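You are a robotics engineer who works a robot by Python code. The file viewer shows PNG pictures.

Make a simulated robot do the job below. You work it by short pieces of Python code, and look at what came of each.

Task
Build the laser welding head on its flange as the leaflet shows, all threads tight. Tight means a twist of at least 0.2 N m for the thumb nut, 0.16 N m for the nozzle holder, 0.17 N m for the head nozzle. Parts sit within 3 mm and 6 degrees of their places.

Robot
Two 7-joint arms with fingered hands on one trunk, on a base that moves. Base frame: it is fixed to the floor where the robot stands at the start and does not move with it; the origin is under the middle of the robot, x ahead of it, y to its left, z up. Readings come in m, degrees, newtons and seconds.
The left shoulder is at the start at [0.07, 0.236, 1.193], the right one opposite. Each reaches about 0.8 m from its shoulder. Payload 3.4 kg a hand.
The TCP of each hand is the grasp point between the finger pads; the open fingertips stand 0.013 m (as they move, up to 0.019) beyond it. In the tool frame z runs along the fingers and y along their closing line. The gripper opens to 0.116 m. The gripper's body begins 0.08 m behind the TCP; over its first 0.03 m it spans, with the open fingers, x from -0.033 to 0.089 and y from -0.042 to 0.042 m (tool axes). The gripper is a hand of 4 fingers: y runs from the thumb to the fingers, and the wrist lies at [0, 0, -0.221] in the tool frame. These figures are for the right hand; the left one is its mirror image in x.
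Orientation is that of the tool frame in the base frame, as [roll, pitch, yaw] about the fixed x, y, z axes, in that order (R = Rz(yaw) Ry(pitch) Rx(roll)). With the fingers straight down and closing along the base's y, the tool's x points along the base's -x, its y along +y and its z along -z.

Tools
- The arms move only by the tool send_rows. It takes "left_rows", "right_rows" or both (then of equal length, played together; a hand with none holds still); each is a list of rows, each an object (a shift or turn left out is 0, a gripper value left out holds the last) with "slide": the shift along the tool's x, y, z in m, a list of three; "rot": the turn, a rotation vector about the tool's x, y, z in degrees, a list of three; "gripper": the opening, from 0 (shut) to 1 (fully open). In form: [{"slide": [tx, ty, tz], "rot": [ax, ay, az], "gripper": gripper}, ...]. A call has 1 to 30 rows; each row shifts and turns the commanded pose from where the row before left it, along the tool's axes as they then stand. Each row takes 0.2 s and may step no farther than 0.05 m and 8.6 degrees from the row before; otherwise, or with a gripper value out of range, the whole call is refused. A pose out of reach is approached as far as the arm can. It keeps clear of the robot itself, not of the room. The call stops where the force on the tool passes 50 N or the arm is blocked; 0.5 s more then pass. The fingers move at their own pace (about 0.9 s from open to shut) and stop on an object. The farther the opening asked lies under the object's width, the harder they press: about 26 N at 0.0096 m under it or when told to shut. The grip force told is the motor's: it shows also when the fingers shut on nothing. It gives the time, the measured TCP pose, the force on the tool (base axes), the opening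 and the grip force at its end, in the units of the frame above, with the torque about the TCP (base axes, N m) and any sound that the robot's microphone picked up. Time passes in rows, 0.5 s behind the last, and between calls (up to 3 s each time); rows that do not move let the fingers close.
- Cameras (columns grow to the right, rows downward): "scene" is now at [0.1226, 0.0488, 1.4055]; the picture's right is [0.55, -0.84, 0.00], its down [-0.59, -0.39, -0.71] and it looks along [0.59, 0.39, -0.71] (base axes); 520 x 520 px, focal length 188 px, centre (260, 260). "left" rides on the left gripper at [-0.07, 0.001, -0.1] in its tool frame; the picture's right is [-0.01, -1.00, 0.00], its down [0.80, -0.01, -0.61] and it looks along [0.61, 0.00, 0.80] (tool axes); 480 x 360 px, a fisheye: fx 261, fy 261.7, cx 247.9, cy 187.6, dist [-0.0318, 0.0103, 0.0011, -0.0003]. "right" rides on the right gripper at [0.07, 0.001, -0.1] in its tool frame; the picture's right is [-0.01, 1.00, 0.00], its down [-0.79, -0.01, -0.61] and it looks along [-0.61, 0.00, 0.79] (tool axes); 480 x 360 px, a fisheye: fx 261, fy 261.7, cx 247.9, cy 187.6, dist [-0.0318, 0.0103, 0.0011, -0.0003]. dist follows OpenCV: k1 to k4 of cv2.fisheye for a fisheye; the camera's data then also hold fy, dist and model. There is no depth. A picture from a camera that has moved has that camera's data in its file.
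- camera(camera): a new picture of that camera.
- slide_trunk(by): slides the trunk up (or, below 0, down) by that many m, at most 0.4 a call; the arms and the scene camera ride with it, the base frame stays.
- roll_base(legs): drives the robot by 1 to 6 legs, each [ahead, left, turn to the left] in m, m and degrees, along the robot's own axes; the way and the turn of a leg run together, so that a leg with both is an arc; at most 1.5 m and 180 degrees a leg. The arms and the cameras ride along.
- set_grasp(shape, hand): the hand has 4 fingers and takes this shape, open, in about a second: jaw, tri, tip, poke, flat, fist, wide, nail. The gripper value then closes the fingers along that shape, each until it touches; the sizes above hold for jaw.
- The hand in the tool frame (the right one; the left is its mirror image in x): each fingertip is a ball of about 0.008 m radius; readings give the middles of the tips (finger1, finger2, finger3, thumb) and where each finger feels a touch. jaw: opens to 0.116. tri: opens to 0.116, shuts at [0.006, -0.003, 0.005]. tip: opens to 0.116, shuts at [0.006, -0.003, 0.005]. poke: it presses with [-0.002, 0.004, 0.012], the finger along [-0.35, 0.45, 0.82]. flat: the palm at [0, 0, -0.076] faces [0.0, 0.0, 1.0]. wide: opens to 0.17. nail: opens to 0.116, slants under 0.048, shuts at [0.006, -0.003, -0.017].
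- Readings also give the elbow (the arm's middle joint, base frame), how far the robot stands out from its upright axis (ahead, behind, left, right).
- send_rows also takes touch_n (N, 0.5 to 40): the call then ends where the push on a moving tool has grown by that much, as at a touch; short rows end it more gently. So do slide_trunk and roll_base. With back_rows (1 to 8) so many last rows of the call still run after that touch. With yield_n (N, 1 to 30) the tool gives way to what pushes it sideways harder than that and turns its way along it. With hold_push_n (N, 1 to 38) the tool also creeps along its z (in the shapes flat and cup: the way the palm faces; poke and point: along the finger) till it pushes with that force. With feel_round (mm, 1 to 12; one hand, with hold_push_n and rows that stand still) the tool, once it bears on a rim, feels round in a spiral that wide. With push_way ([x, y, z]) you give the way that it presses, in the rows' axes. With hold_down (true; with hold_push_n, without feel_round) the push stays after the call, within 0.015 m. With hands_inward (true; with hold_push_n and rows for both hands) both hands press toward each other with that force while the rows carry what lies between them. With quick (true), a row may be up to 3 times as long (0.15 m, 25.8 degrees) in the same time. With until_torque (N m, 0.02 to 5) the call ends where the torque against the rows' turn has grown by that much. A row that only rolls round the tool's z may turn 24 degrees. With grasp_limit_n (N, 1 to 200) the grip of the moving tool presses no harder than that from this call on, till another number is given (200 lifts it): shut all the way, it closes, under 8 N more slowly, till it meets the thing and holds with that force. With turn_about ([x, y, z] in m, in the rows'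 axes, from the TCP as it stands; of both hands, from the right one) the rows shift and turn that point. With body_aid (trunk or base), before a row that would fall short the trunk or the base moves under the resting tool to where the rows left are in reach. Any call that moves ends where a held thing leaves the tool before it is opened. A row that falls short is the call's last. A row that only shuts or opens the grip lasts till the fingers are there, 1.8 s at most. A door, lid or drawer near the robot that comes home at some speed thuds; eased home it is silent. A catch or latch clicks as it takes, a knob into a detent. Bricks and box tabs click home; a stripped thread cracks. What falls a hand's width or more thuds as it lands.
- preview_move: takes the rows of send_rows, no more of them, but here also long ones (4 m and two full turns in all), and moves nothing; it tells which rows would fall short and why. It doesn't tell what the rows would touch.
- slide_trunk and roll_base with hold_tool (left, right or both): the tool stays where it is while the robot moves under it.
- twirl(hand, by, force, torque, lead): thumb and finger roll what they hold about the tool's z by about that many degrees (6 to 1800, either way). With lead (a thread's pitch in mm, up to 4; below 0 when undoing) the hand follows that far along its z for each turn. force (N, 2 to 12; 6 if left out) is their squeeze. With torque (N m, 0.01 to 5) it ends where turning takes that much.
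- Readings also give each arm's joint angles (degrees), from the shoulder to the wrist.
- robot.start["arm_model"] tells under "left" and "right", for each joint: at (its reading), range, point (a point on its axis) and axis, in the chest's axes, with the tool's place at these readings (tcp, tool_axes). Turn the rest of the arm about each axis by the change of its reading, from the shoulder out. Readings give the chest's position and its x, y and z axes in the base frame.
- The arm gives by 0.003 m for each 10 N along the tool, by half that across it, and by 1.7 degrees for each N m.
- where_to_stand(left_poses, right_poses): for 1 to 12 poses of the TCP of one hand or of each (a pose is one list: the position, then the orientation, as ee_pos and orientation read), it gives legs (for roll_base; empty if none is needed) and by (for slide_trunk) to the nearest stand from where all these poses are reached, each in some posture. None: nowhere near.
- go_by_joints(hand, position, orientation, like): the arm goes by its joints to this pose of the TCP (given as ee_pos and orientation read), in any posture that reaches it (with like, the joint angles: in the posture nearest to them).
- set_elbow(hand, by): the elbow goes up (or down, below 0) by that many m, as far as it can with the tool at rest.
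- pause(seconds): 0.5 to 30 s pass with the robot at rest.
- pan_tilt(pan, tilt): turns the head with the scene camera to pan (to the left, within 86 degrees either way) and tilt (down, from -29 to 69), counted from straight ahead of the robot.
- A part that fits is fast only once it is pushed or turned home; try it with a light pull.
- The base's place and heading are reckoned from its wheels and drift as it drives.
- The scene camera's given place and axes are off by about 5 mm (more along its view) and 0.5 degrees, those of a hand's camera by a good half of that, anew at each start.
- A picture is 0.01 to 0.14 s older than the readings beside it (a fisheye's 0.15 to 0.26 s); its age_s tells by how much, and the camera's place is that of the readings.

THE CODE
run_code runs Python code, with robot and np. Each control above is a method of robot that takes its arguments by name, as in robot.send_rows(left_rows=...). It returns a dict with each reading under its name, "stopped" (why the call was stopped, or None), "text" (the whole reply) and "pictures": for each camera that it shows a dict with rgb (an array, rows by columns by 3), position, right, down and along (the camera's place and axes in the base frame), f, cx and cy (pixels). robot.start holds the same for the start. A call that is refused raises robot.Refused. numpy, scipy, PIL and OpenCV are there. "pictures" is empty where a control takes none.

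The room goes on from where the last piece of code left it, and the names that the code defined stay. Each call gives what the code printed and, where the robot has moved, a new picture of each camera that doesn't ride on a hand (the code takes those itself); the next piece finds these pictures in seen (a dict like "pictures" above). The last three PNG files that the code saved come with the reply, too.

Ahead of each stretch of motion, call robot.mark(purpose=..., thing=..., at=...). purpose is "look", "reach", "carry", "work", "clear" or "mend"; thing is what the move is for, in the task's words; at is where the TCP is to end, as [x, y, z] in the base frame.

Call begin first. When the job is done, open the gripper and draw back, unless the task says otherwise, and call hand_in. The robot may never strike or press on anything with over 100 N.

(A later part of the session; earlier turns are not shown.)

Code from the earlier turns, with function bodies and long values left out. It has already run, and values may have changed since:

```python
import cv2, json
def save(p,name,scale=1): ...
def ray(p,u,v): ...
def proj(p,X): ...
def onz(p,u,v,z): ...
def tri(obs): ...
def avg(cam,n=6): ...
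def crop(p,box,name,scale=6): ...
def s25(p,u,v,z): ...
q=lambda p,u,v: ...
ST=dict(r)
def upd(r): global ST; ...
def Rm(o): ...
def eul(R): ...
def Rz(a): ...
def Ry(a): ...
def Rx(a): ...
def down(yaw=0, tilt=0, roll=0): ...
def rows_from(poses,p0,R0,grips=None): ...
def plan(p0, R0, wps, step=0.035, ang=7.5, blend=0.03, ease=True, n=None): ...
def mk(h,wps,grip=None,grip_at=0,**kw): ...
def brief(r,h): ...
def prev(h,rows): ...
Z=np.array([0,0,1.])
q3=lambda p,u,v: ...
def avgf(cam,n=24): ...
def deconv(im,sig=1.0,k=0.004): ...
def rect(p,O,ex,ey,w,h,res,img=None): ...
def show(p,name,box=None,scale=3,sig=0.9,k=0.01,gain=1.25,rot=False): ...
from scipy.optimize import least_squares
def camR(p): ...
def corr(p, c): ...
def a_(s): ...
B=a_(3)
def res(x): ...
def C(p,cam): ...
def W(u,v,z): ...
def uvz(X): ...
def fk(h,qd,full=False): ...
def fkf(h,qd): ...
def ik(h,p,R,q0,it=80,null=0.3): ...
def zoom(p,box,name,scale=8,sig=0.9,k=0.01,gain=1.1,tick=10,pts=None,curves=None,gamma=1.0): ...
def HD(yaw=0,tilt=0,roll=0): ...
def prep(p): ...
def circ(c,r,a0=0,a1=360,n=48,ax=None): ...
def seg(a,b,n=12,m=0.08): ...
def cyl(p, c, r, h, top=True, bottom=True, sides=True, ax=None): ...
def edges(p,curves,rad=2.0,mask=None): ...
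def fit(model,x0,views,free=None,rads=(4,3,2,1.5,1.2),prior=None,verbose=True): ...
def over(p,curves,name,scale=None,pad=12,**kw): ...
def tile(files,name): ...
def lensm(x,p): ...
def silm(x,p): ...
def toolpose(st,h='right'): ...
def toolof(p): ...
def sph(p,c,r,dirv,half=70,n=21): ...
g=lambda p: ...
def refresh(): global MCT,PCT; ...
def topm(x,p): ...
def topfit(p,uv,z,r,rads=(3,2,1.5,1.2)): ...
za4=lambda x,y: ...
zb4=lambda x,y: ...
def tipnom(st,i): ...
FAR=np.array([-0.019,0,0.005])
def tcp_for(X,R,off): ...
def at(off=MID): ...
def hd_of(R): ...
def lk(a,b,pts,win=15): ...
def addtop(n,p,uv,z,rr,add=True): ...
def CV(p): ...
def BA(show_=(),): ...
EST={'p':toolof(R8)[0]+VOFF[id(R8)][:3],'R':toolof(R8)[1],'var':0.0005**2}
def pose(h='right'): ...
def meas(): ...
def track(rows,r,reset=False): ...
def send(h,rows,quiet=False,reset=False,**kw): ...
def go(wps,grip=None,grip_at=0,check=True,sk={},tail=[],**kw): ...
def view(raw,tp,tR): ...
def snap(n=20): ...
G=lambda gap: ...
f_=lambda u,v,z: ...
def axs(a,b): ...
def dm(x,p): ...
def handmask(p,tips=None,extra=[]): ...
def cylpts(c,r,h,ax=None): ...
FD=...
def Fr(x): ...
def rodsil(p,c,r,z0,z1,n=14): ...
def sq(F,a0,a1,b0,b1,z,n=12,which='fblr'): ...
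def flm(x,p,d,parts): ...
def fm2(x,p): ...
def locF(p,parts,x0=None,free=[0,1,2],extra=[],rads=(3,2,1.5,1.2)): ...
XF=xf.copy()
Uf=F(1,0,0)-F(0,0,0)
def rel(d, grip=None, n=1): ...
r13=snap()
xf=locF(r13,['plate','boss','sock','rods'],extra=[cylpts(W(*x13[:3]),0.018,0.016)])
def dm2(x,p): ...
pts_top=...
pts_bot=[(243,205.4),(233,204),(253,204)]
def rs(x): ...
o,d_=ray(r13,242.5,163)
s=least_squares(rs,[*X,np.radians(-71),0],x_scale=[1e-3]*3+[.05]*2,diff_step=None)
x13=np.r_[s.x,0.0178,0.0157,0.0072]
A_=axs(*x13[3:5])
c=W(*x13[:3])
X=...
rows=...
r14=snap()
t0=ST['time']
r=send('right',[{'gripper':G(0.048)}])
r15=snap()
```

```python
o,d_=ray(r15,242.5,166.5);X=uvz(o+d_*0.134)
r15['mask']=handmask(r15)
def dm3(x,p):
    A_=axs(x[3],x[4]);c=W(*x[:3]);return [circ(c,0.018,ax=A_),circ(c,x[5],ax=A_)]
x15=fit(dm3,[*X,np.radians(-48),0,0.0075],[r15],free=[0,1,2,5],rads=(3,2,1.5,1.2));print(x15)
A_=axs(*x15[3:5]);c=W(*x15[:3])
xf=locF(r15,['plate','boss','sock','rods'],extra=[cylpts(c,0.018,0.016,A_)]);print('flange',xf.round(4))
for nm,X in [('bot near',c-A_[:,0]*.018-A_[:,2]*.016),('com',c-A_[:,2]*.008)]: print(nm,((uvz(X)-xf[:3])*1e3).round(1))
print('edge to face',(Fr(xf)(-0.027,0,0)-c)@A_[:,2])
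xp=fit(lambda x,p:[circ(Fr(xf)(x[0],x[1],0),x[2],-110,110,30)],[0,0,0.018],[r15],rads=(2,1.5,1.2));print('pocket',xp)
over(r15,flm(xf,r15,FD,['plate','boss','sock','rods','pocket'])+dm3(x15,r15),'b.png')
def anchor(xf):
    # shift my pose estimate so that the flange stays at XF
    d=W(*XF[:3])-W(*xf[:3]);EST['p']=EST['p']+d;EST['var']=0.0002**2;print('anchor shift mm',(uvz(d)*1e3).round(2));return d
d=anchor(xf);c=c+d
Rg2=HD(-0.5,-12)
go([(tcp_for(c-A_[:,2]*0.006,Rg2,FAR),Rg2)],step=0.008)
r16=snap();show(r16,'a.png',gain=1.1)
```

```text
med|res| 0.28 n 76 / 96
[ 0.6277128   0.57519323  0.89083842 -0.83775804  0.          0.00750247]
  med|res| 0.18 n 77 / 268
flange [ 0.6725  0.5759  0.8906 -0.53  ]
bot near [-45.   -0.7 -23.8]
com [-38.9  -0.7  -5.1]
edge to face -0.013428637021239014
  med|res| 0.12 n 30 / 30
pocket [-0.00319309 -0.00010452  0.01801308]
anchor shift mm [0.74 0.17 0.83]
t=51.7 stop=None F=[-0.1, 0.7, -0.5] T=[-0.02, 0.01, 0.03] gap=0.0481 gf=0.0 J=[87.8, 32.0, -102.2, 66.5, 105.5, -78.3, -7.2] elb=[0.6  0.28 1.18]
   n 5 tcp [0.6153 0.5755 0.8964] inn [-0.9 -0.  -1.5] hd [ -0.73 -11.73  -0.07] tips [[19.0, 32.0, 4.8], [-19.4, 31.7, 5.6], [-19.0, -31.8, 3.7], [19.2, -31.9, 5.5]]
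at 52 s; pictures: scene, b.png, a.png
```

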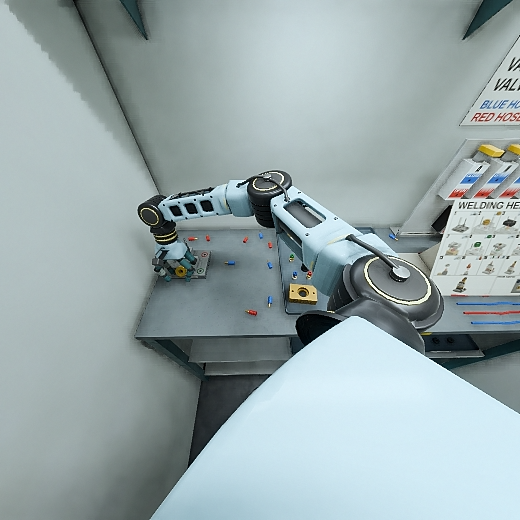

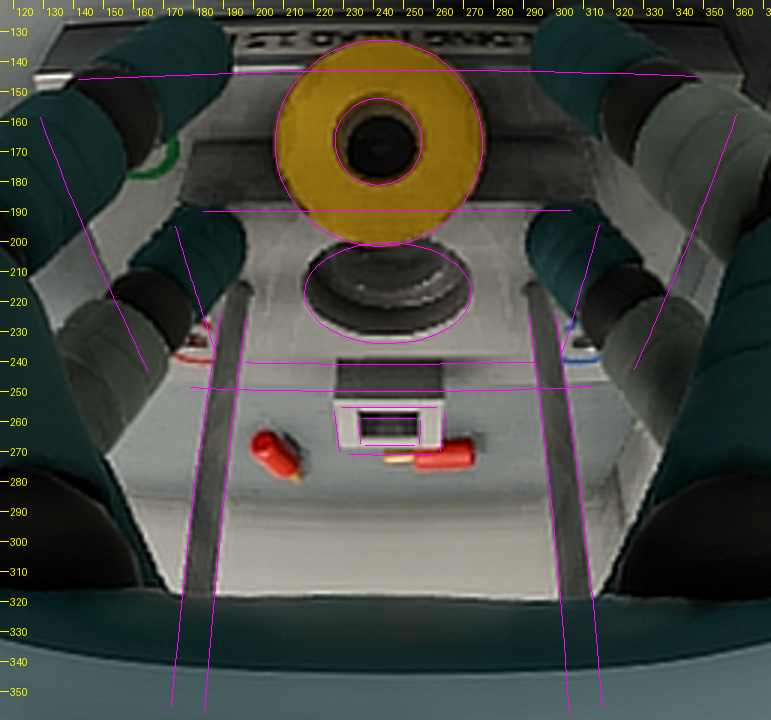

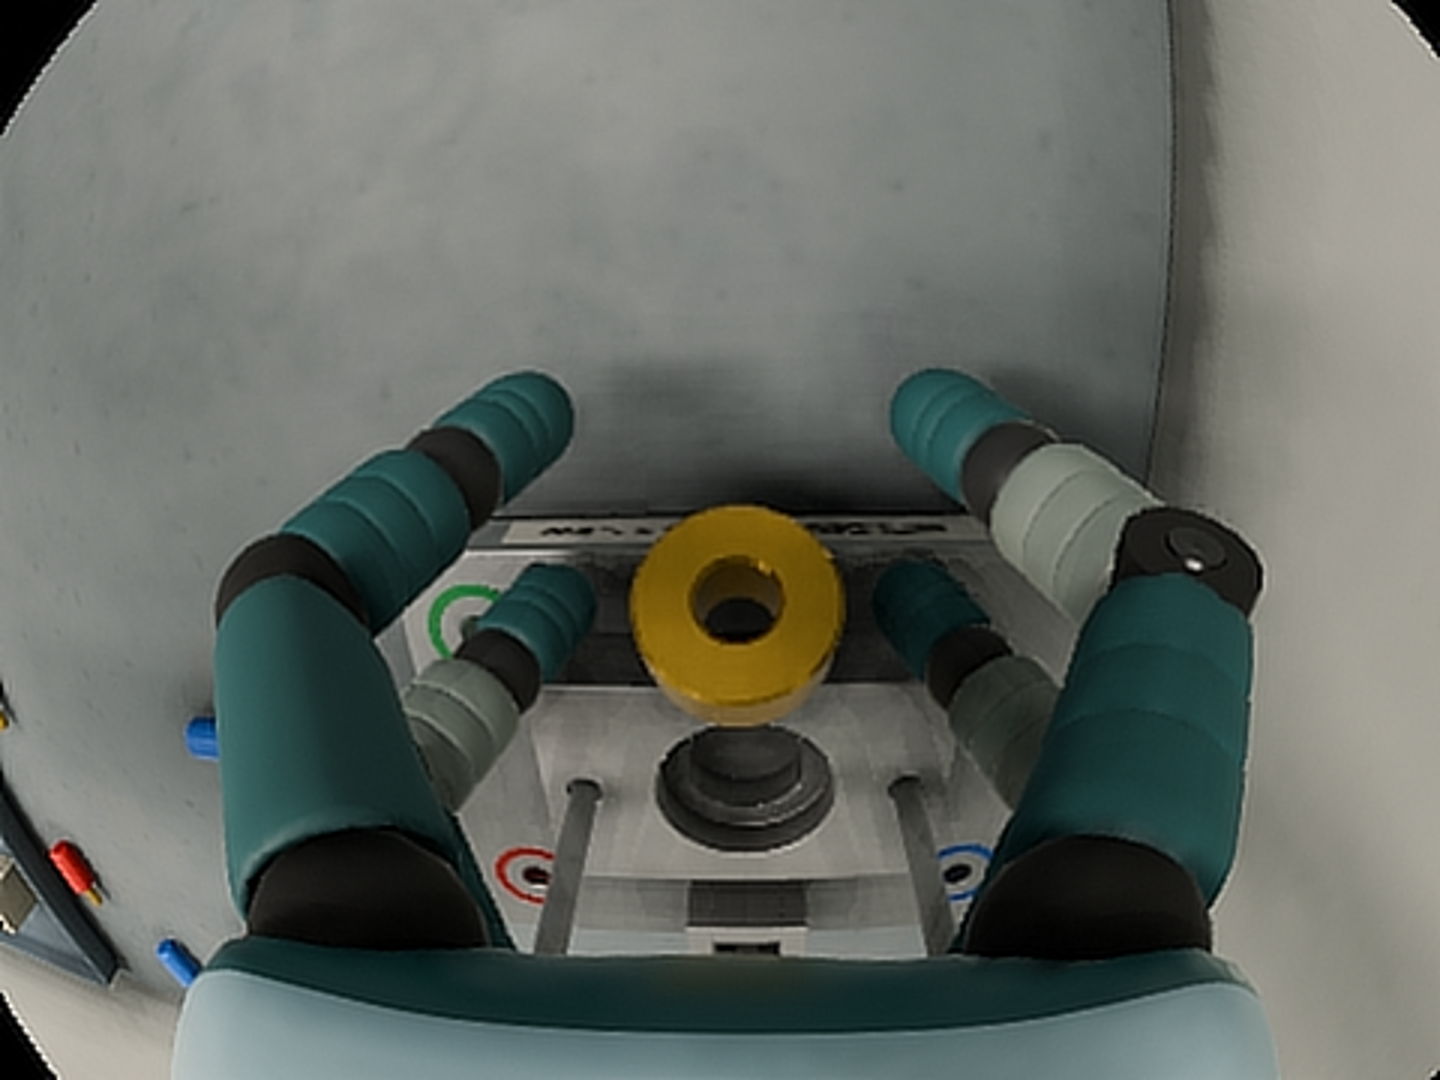

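```python
import itertools
def coarse(model,x0,p,idx,span,stepv):
    im=cv2.GaussianBlur(prep(p.get('raw',p)),(0,0),0.8);gx=cv2.Sobel(im,cv2.CV_32F,1,0,ksize=3)/8;gy=cv2.Sobel(im,cv2.CV_32F,0,1,ksize=3)/8
    m=p.get('mask');best=[];x0=np.array(x0,float)
    cs=model(x0,p);N=[]
    for c in cs:
        t=np.gradient(proj(p,c),axis=0);t/=np.linalg.norm(t,axis=1)[:,None]+1e-9;N.append(np.stack([-t[:,1],t[:,0]],1))
    N=np.vstack(N);uv0=proj(p,np.vstack(cs));J=[]
    for i,s in zip(idx,stepv):
        x=x0.copy();x[i]+=s;J.append(proj(p,np.vstack(model(x,p)))-uv0)
    J=np.array(J);H,W_=im.shape[:2]
    ok=(uv0[:,0]>3)&(uv0[:,0]<W_-4)&(uv0[:,1]>3)&(uv0[:,1]<H-4)
    if m is not None: ok&=~m[np.clip(uv0[:,1].round().astype(int),0,H-1),np.clip(uv0[:,0].round().astype(int),0,W_-1)]
    Gd=np.array(list(itertools.product(*[np.arange(-round(sp/s),round(sp/s)+1) for sp,s in zip(span,stepv)])),float)
    uv=(uv0[ok][None]+np.einsum('gk,knd->gnd',Gd,J[:,ok])).astype(np.float32)
    a=cv2.remap(gx,uv[...,0],uv[...,1],cv2.INTER_LINEAR);b=cv2.remap(gy,uv[...,0],uv[...,1],cv2.INTER_LINEAR)
    g=np.linalg.norm(a*N[ok][None,:,0:1]+b*N[ok][None,:,1:2],axis=-1);sc=np.sqrt(np.minimum(g,40)).mean(1)
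    x=x0.copy();x[idx]+=Gd[sc.argmax()]*np.array(stepv);return x
def fit3(model,x0,p,free=[0,1,2],span=0.004,rads=(1.5,1.2,1.2),cidx=[0,1,2],**kw):
    x=coarse(model,x0,p,cidx,[span]*len(cidx),[0.0004 if span<=0.005 else span/12]*len(cidx));return fit(model,x,[p],free=free,rads=rads,**kw)
def locF(p,parts,x0=None,free=[0,1,2],extra=[],span=0.004):
    p['mask']=handmask(p,extra=extra);return fit3(lambda x,q:flm(x,q,FD,parts),XF if x0 is None else x0,p,free=free,span=span)
PARTS=['plate','boss','sock','rods','pocket','ports']
for p,nm in ((r15,'t1'),(r16,'t2')):
    xf=locF(p,PARTS,extra=[cylpts(c,0.019,0.016,A_)]);print('flange',xf.round(4))
    xp=fit(lambda x,p:[circ(Fr(xf)(x[0],x[1],0),x[2],-130,130,30)],[0,0,0.018],[p],rads=(1.5,1.2));print('pocket',xp)
    p['mask']=handmask(p)
    c0=Fr(xf)(-0.0449,-0.0007,0.004)
    md=lambda x,p:[circ(W(*x[:3]),x[5],ax=axs(x[3],x[4])),circ(W(*x[:3]),x[6],ax=axs(x[3],x[4]))]+cyl(p,W(*x[:3]),x[5],0.016,top=False,sides=False,ax=axs(x[3],x[4]))[:1 if p is r16 else 0]
    xx=fit3(md,[*uvz(c0),np.radians(-48),0,0.018,0.0075],p,free=[0,1,2,3,6] if p is r16 else [0,1,2,6]);print('disc',((xx[:3]-xf[:3])*1e3).round(1),np.degrees(xx[3]),xx[5:])
    over(p,flm(xf,p,FD,PARTS)+md(xx,p),nm+'.png',scale=4)
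print('far',((at(FAR)-xf[:3])*1e3).round(1))
```

```text
med|res| 0.15 n 142 / 372
flange [ 0.6726  0.5759  0.8883 -0.53  ]
  med|res| 0.16 n 30 / 30
pocket [-2.18174402e-04 -2.37784271e-05  1.83409182e-02]
  med|res| 0.24 n 75 / 96
disc [-44.8  -0.6   2.5] -48.00000000000001 [0.018      0.00747405]
  med|res| 0.26 n 115 / 372
flange [ 0.6739  0.5766  0.8916 -0.53  ]
  med|res| 0.11 n 30 / 30
pocket [-7.37096156e-05 -1.21240792e-04  1.82862594e-02]
  med|res| 0.19 n 92 / 118
disc [-46.2  -0.6   3.5] -49.26102822927088 [0.018      0.00767289]
far [-41.   -1.3  -4. ]
at 52 s; pictures: t1.png, t2.png
```

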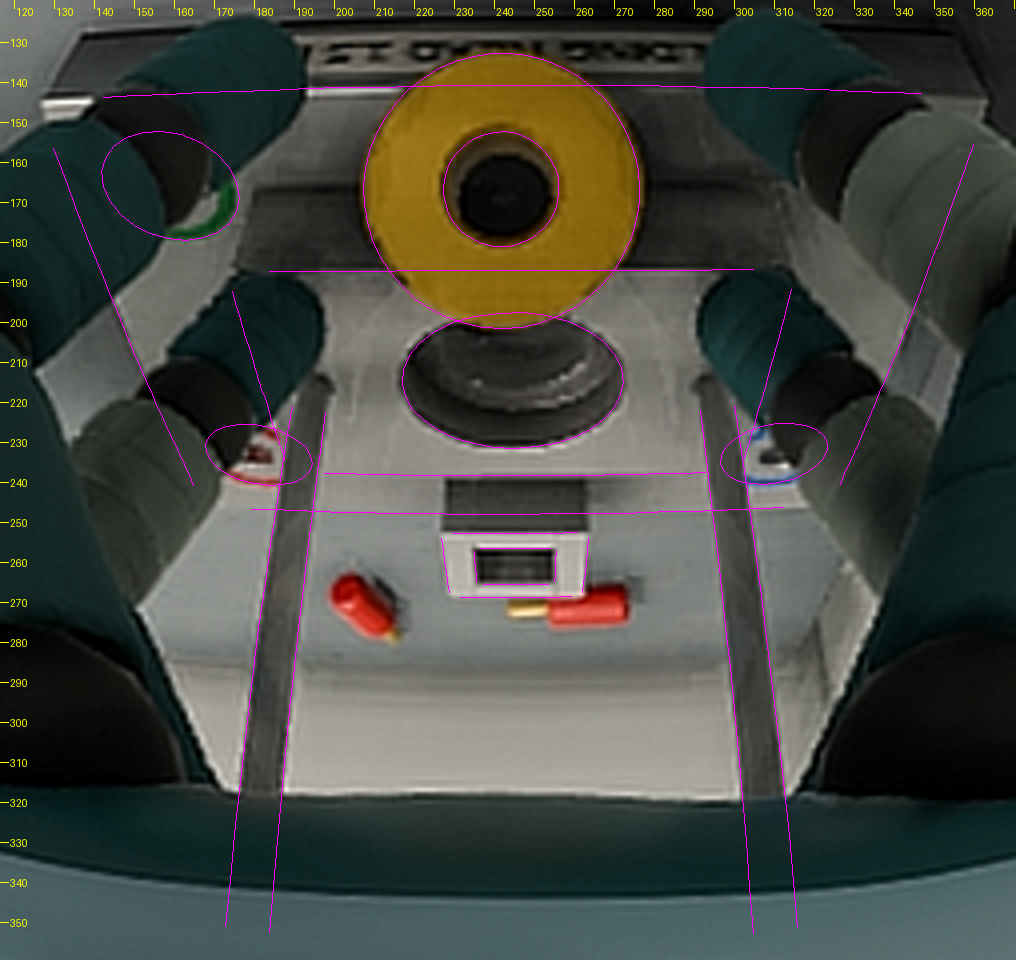

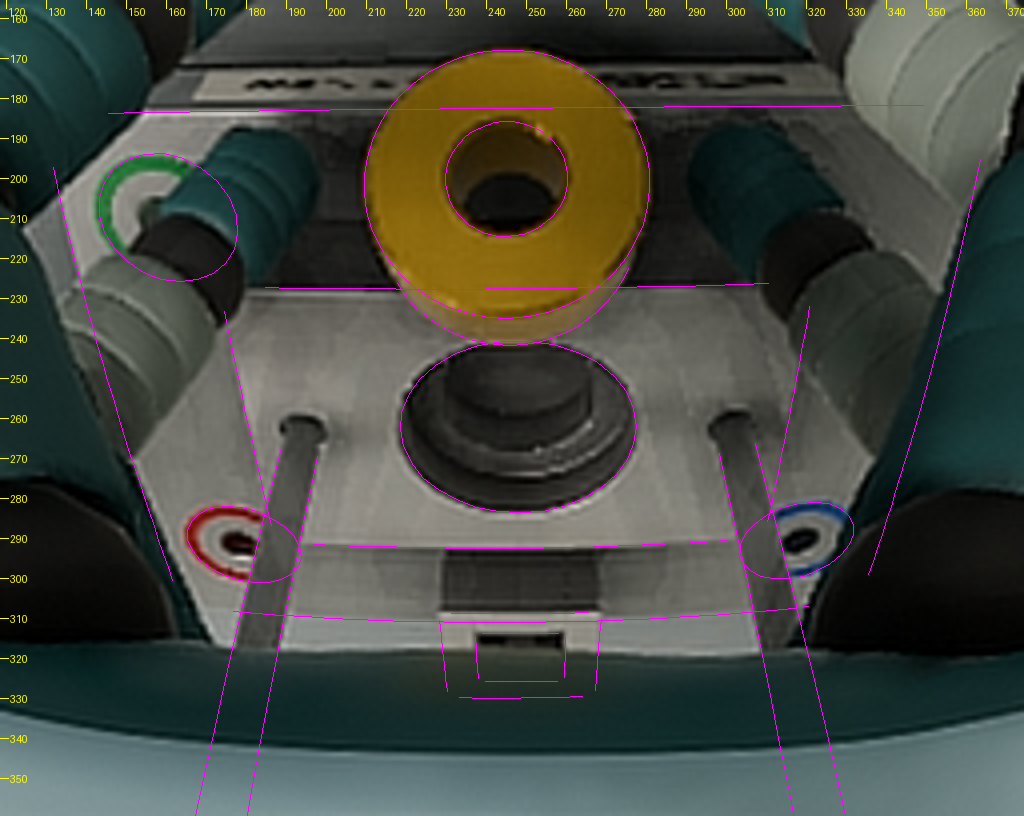

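```python
anchor(xf);F=Fr(XF)
r=go([(tcp_for(F(-0.0412,-0.0001,0.0),Rg2,FAR),Rg2)],tail=[{'gripper':G(0.0315)}],check=False)
r17=snap();show(r17,'a.png',gain=1.1)
```

```text
anchor shift mm [-0.6  -0.47 -0.21]
t=54.0 stop=None F=[0.7, -0.8, 0.2] T=[0.0, 0.02, 0.0] gap=0.0312 gf=0.0 J=[87.8, 31.5, -101.7, 65.5, 106.1, -79.0, -7.6] elb=[0.6  0.28 1.18]
   n 2 tcp [0.6145 0.5766 0.9001] inn [-0.6  0.8 -2.4] hd [ -0.73 -12.33  -0.18] tips [[18.7, 23.1, 6.1], [-19.2, 23.8, 4.0], [-19.0, -25.5, 4.8], [18.5, -24.3, 5.0]]
   right_touch : [None, [-0.0188, 0.0168, 0.0045], [-0.0181, -0.0181, 0.0047], None]
at 54 s; pictures: scene, a.png
```

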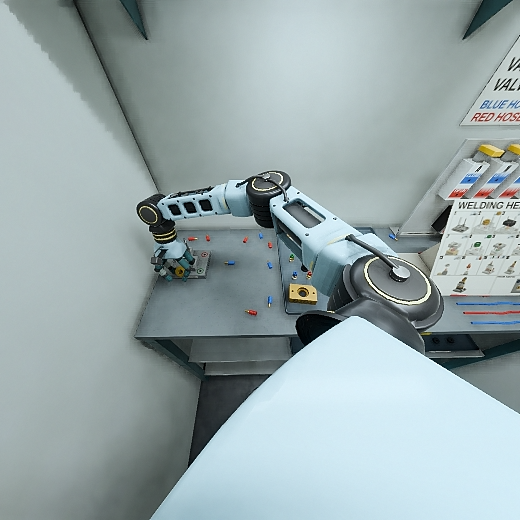

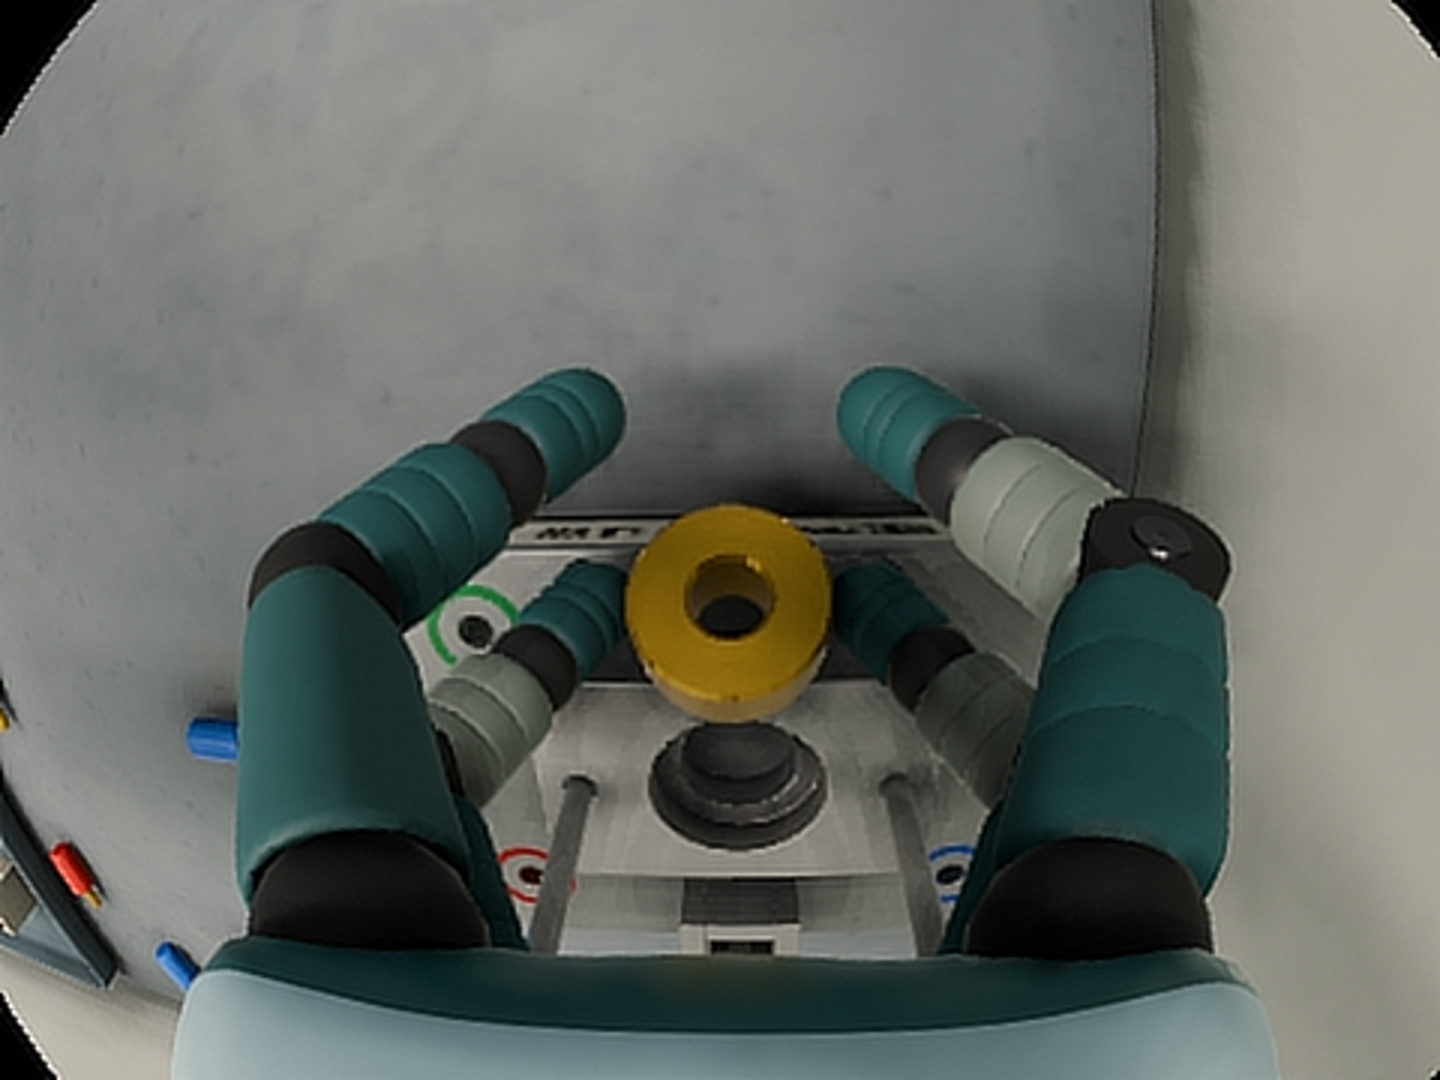

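```python
Rp=HD(-0.5,30);Rm1=HD(-0.5,0)
r=go([(tcp_for(F(-0.039,0,0.016),Rm1,FAR),Rm1),(tcp_for(F(-0.018,0,0.018),Rp,FAR),Rp)],step=0.008,ang=5,blend=0.004)
r18=snap();show(r18,'a.png',gain=1.1)
```

```text
t=56.7 stop=None F=[-0.4, 1.0, -0.1] T=[0.0, 0.03, -0.02] gap=0.031 gf=0.2 J=[98.2, 26.2, -118.5, 89.3, 69.4, -77.8, 29.5] elb=[0.59 0.3  1.22]
   n 10 tcp [0.6363 0.5765 0.9041] inn [-0.6  1.4 -1.9] hd [-0.45 29.93  0.47] tips [[18.7, 23.1, 6.1], [-18.9, 22.7, 4.5], [-19.1, -24.1, 4.6], [18.5, -24.3, 5.0]]
   right_touch : [[0.0157, 0.0171, 0.0049], None, None, None]
at 57 s; pictures: scene, a.png
```

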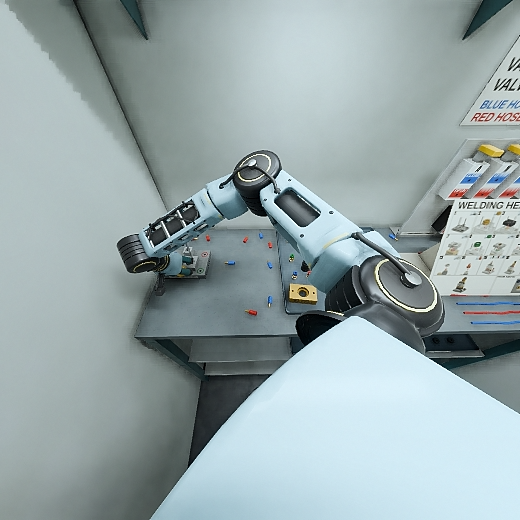

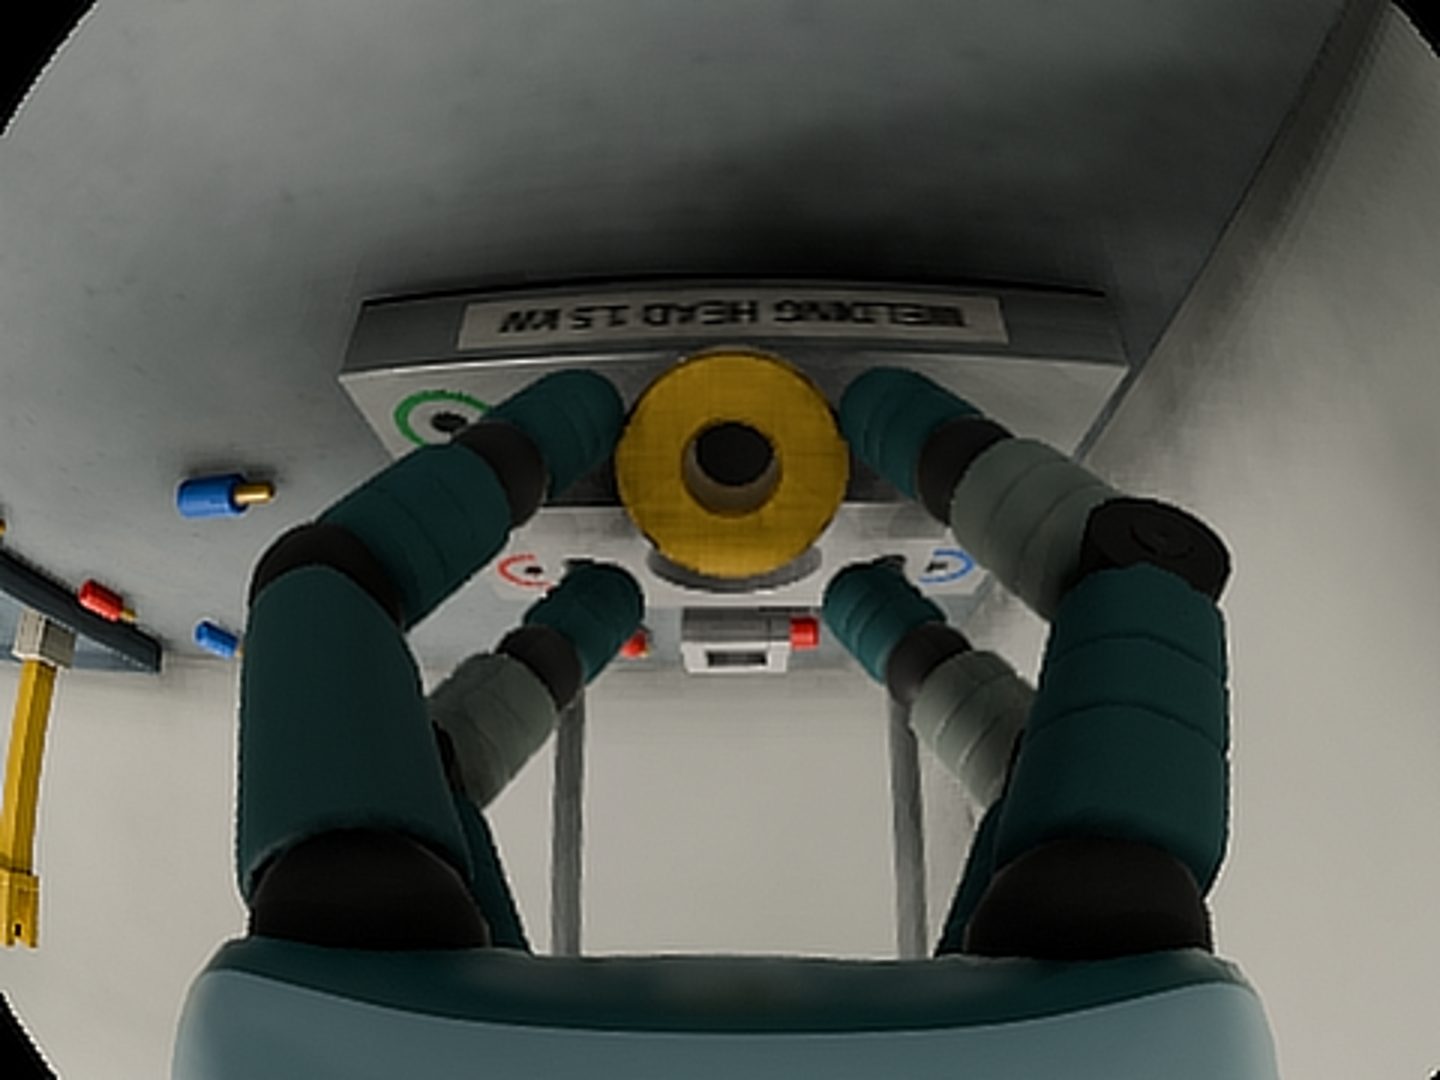

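```python
xf=locF(r18,PARTS,extra=[cylpts(F(-0.045,0,0.004),0.02,0.016,axs(np.radians(-48),0))]);print('flange',xf.round(4))
anchor(xf)
r=send('right',[{'gripper':G(0.048)}])
Rg3=HD(-0.5,42)
r=go([(tcp_for(F(-0.037,0,0.015),HD(-0.5,36),FAR),HD(-0.5,36)),(tcp_for(F(-0.0415,0,0.0),Rg3,FAR),Rg3)],step=0.008,ang=5,blend=0.004)
r19=snap();show(r19,'a.png',gain=1.1)
xf=locF(r19,PARTS,extra=[cylpts(F(-0.045,0,0.004),0.02,0.016,axs(np.radians(-48),0))]);print('flange',xf.round(4))
r19['mask']=handmask(r19);p=r19
md=lambda x,p:[circ(W(*x[:3]),x[5],ax=axs(x[3],x[4])),circ(W(*x[:3]),x[6],ax=axs(x[3],x[4]))]+cyl(p,W(*x[:3]),x[5],0.016,top=False,sides=False,ax=axs(x[3],x[4]))[:1]
xx=fit3(md,[*uvz(Fr(xf)(-0.0449,-0.0007,0.004)),np.radians(-48),0,0.018,0.0075],p,free=[0,1,2,3,6]);print('disc',((xx[:3]-xf[:3])*1e3).round(1),np.degrees(xx[3]),xx[5:])
over(p,flm(xf,p,FD,PARTS)+md(xx,p),'b.png',scale=4);print('far',((at(FAR)-xf[:3])*1e3).round(1))
```

```text
med|res| 0.22 n 126 / 372
flange [ 0.6742  0.5763  0.8927 -0.53  ]
anchor shift mm [-0.95 -0.17 -1.28]
t=57.5 stop=None F=[0.6, -0.5, 0.2] T=[0.0, 0.01, -0.01] gap=0.0476 gf=0.0 J=[98.2, 26.2, -118.6, 89.4, 69.3, -77.9, 29.6] elb=[0.59 0.3  1.22]
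   n 1 tcp [0.6353 0.5764 0.9028] inn [ 0.8  0.7 -0.4] hd [-0.45 29.93  0.47] tips [[19.1, 33.1, 3.9], [-19.1, 32.0, 5.0], [-19.6, -30.7, 5.3], [19.1, -31.4, 5.4]]
   left_mean force : [-0.34, 0.2, -0.13]
   right_mean force : [-0.21, 0.13, -0.41]
t=59.3 stop=None F=[-0.2, -0.1, -0.4] T=[0.02, 0.02, 0.01] gap=0.0476 gf=0.1 J=[96.3, 16.9, -124.7, 90.0, 61.5, -83.3, 42.8] elb=[0.57 0.34 1.21]
   n 6 tcp [0.6143 0.5767 0.8824] inn [ 0.2  0.5 -0.4] hd [-5.1e-01  4.2e+01 -4.0e-02] tips [[19.1, 33.1, 3.9], [-19.1, 32.0, 5.0], [-19.5, -32.5, 4.9], [19.1, -31.4, 5.4]]
  med|res| 0.21 n 60 / 372
flange [ 0.6731  0.5753  0.8901 -0.53  ]
  med|res| 0.19 n 108 / 118
disc [-45.4   0.3   4.2] -44.86498443660567 [0.018      0.00794271]
far [-41.3   1.2   1.3]
at 59 s; pictures: scene, a.png, b.png
```

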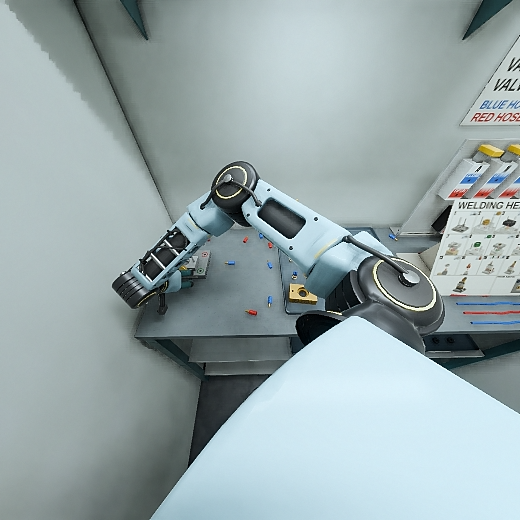

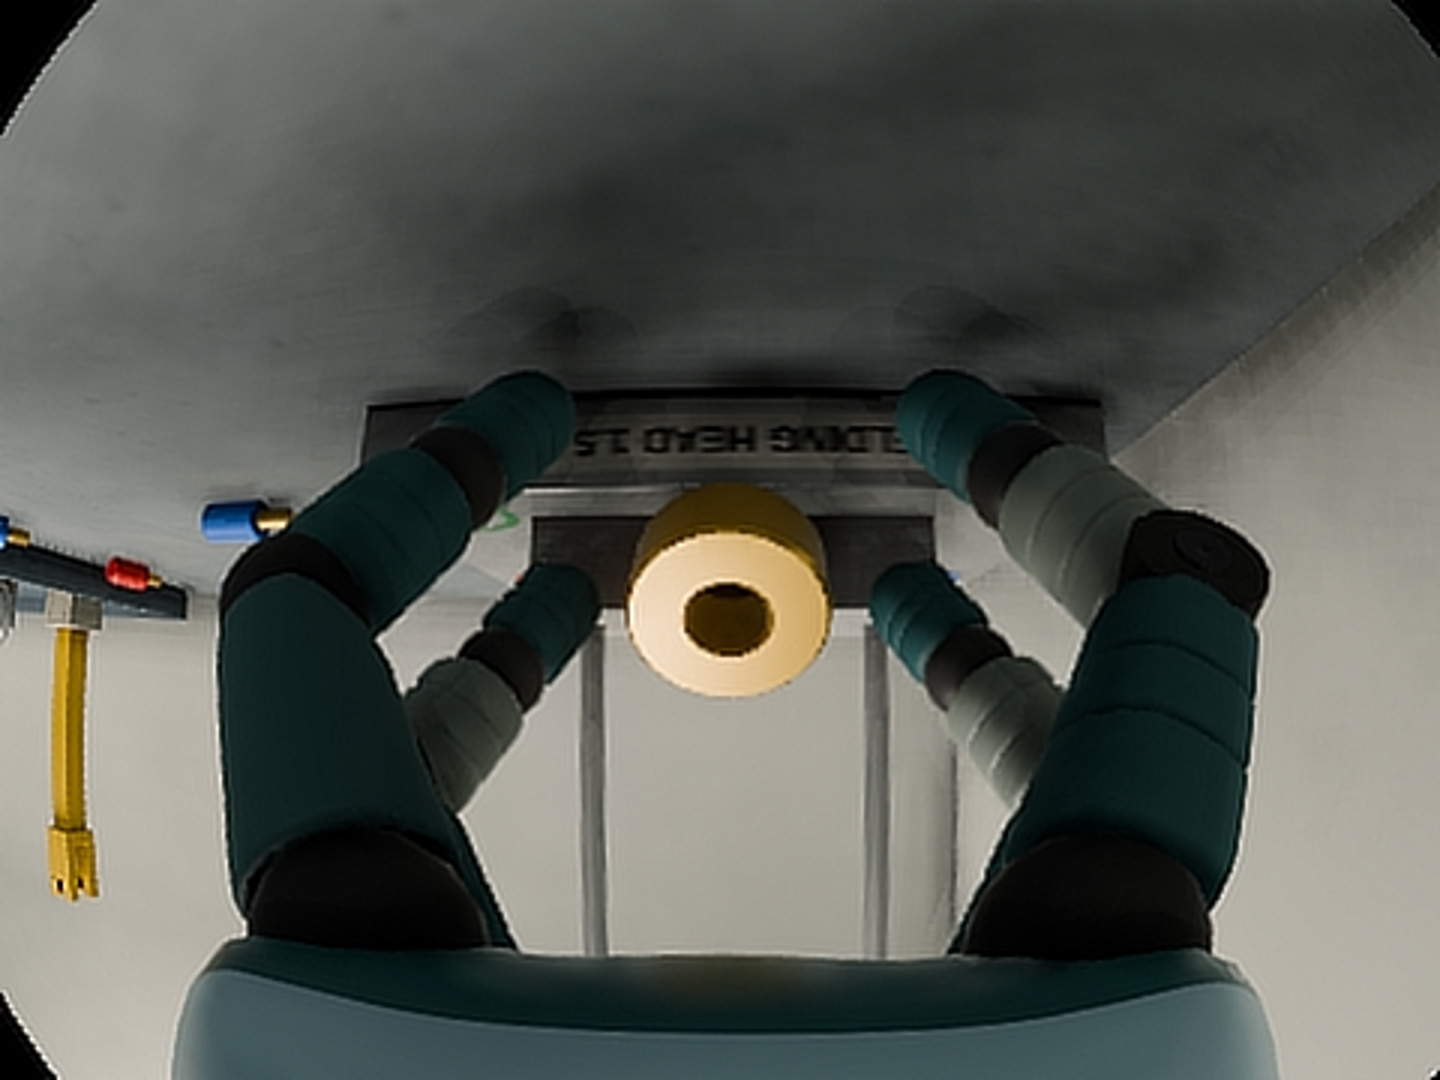

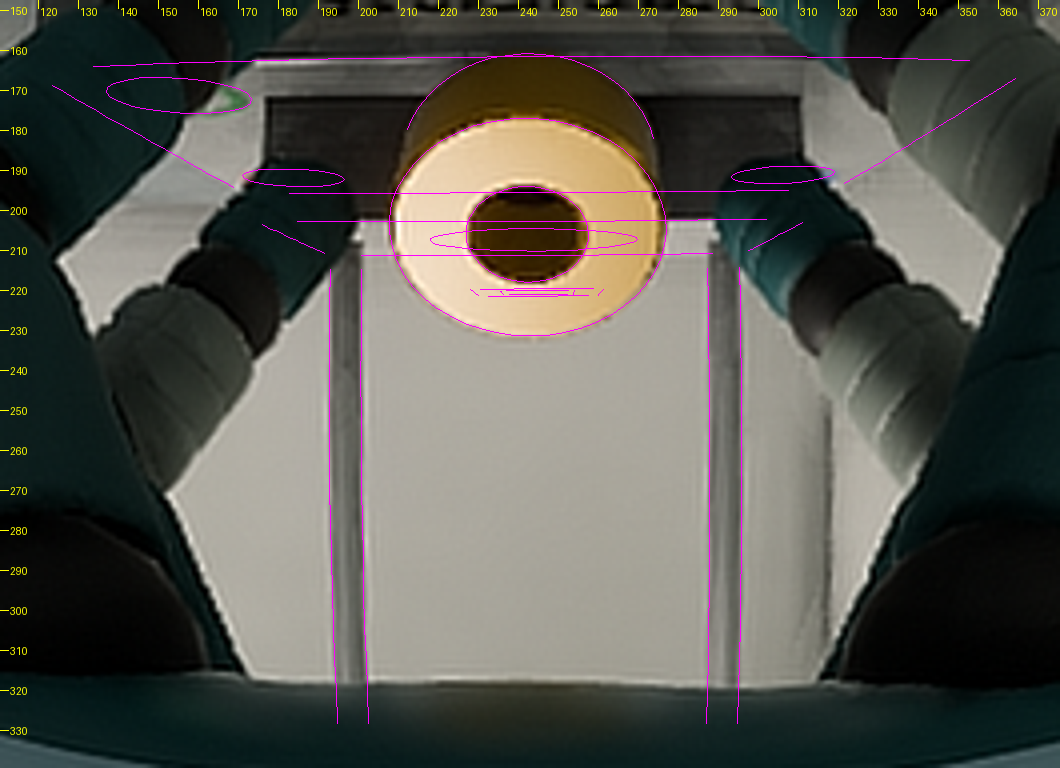

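```python
anchor(xf)
r=go([(tcp_for(F(-0.0411,0.0003,0.0),Rg3,FAR),Rg3)],tail=[{'gripper':G(0.0305)}],check=False)
if 'right_touch' in r and r['right_touch'][1] and r['right_touch'][2]:
    Rp=HD(-0.5,2);Rm1=HD(-0.5,32)
    r=go([(tcp_for(F(-0.039,0,0.018),Rm1,FAR),Rm1),(tcp_for(F(-0.022,0,0.018),Rp,FAR),Rp)],step=0.008,ang=5,blend=0.004)
r20=snap();show(r20,'a.png',gain=1.1)
```

```text
anchor shift mm [0.17 0.78 1.34]
t=60.5 stop=None F=[0.1, 0.4, 0.0] T=[0.04, -0.03, -0.03] gap=0.0297 gf=0.0 J=[96.1, 16.9, -124.8, 89.8, 61.4, -83.1, 42.8] elb=[0.57 0.34 1.21]
   n 2 tcp [0.6147 0.5769 0.8823] inn [-0.1 -0.1 -1.8] hd [-0.48 42.   -0.05] tips [[19.1, 22.7, 4.5], [-18.9, 23.6, 5.2], [-18.5, -23.7, 4.6], [19.0, -22.3, 5.6]]
   right_touch : [None, [-0.0182, 0.0173, 0.004], [-0.0195, -0.0172, 0.0049], None]
t=63.3 stop=None F=[-0.1, 0.0, 0.5] T=[0.03, 0.01, 0.03] gap=0.0309 gf=0.0 J=[93.5, 32.5, -106.5, 75.2, 94.5, -76.8, 2.9] elb=[0.6  0.28 1.2 ]
   n 11 tcp [0.6322 0.5765 0.9136] inn [ 0.8  0.7 -1.3] hd [-0.51  2.04 -0.02] tips [[19.2, 22.3, 5.6], [-18.9, 23.6, 4.7], [-19.3, -23.3, 4.4], [19.0, -22.3, 5.6]]
at 63 s; pictures: scene, a.png
```

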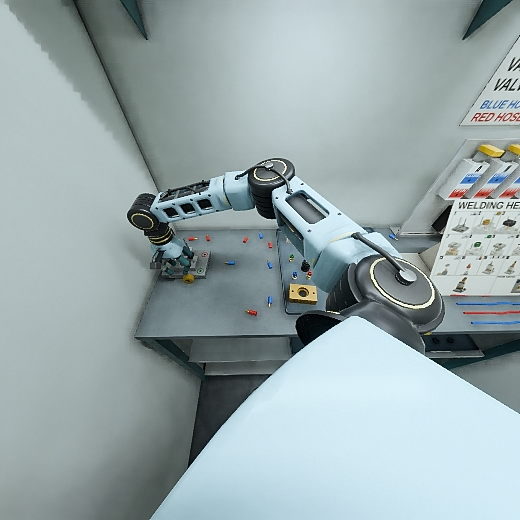

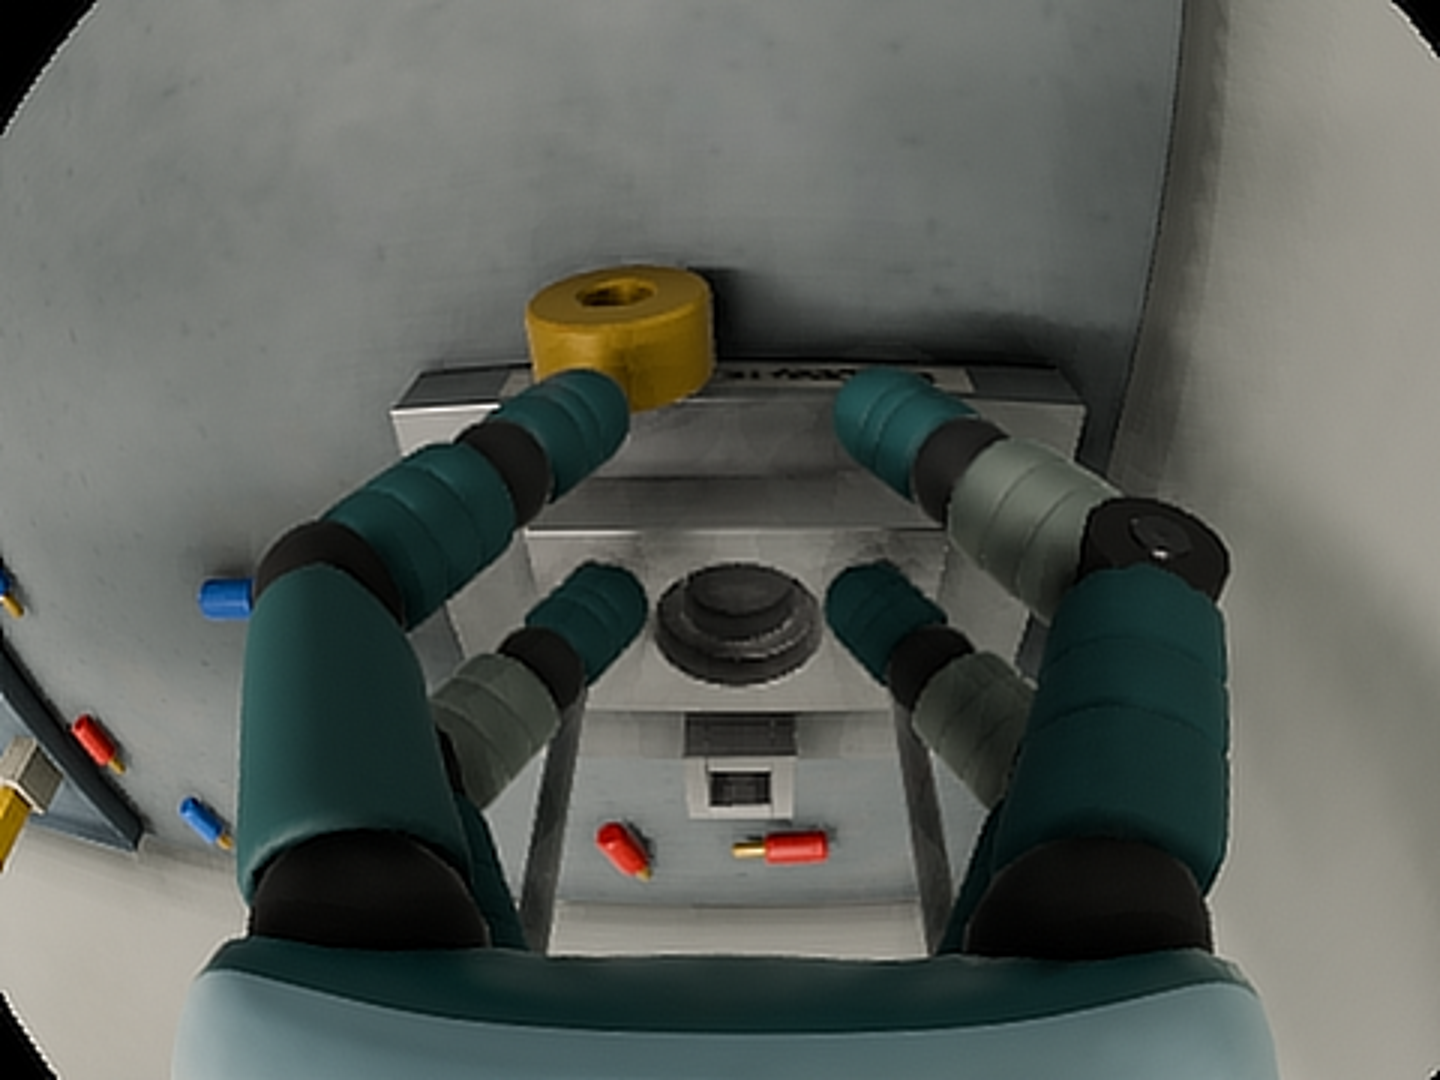

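```python
xf=locF(r20,PARTS,extra=[]);print('flange',xf.round(4))
r20['mask']=handmask(r20)
def axh(yaw,tilt):
    return Rz(yaw)@axs(np.radians(tilt),0)
def ms(x,p):
    A_=axh(x[3],x[4]);return cyl(p,W(*x[:3]),0.018,0.016,ax=A_)+[circ(W(*x[:3]),0.0077,ax=A_)]
X=uvz(onz(r20,*B(617,293),0.8525+0.018))
xs=fit3(ms,[*X,-10,-90],r20,free=[0,1,2,3,4],span=0.004,rads=(2,1.5,1.2));print(xs,((xs[:3]-xf[:3])*1e3).round(1))
over(r20,ms(xs,r20),'a.png');over(r20,flm(xf,r20,FD,PARTS),'b.png')
S10=avgf('scene',6);zoom(S10,(145,235,225,300),'c.png',12,sig=0,gain=1.2,curves=[proj(C(S10,'scene'),c) for c in ms(xs,C(S10,'scene'))])
```

```text
med|res| 0.22 n 135 / 372
flange [ 0.6737  0.5764  0.8922 -0.53  ]
  med|res| 0.2 n 61 / 135
[  0.60792401   0.55553838   0.87011251  -5.11855164 -89.44427746] [-65.8 -20.9 -22.1]
at 63 s; pictures: a.png, b.png, c.png
```

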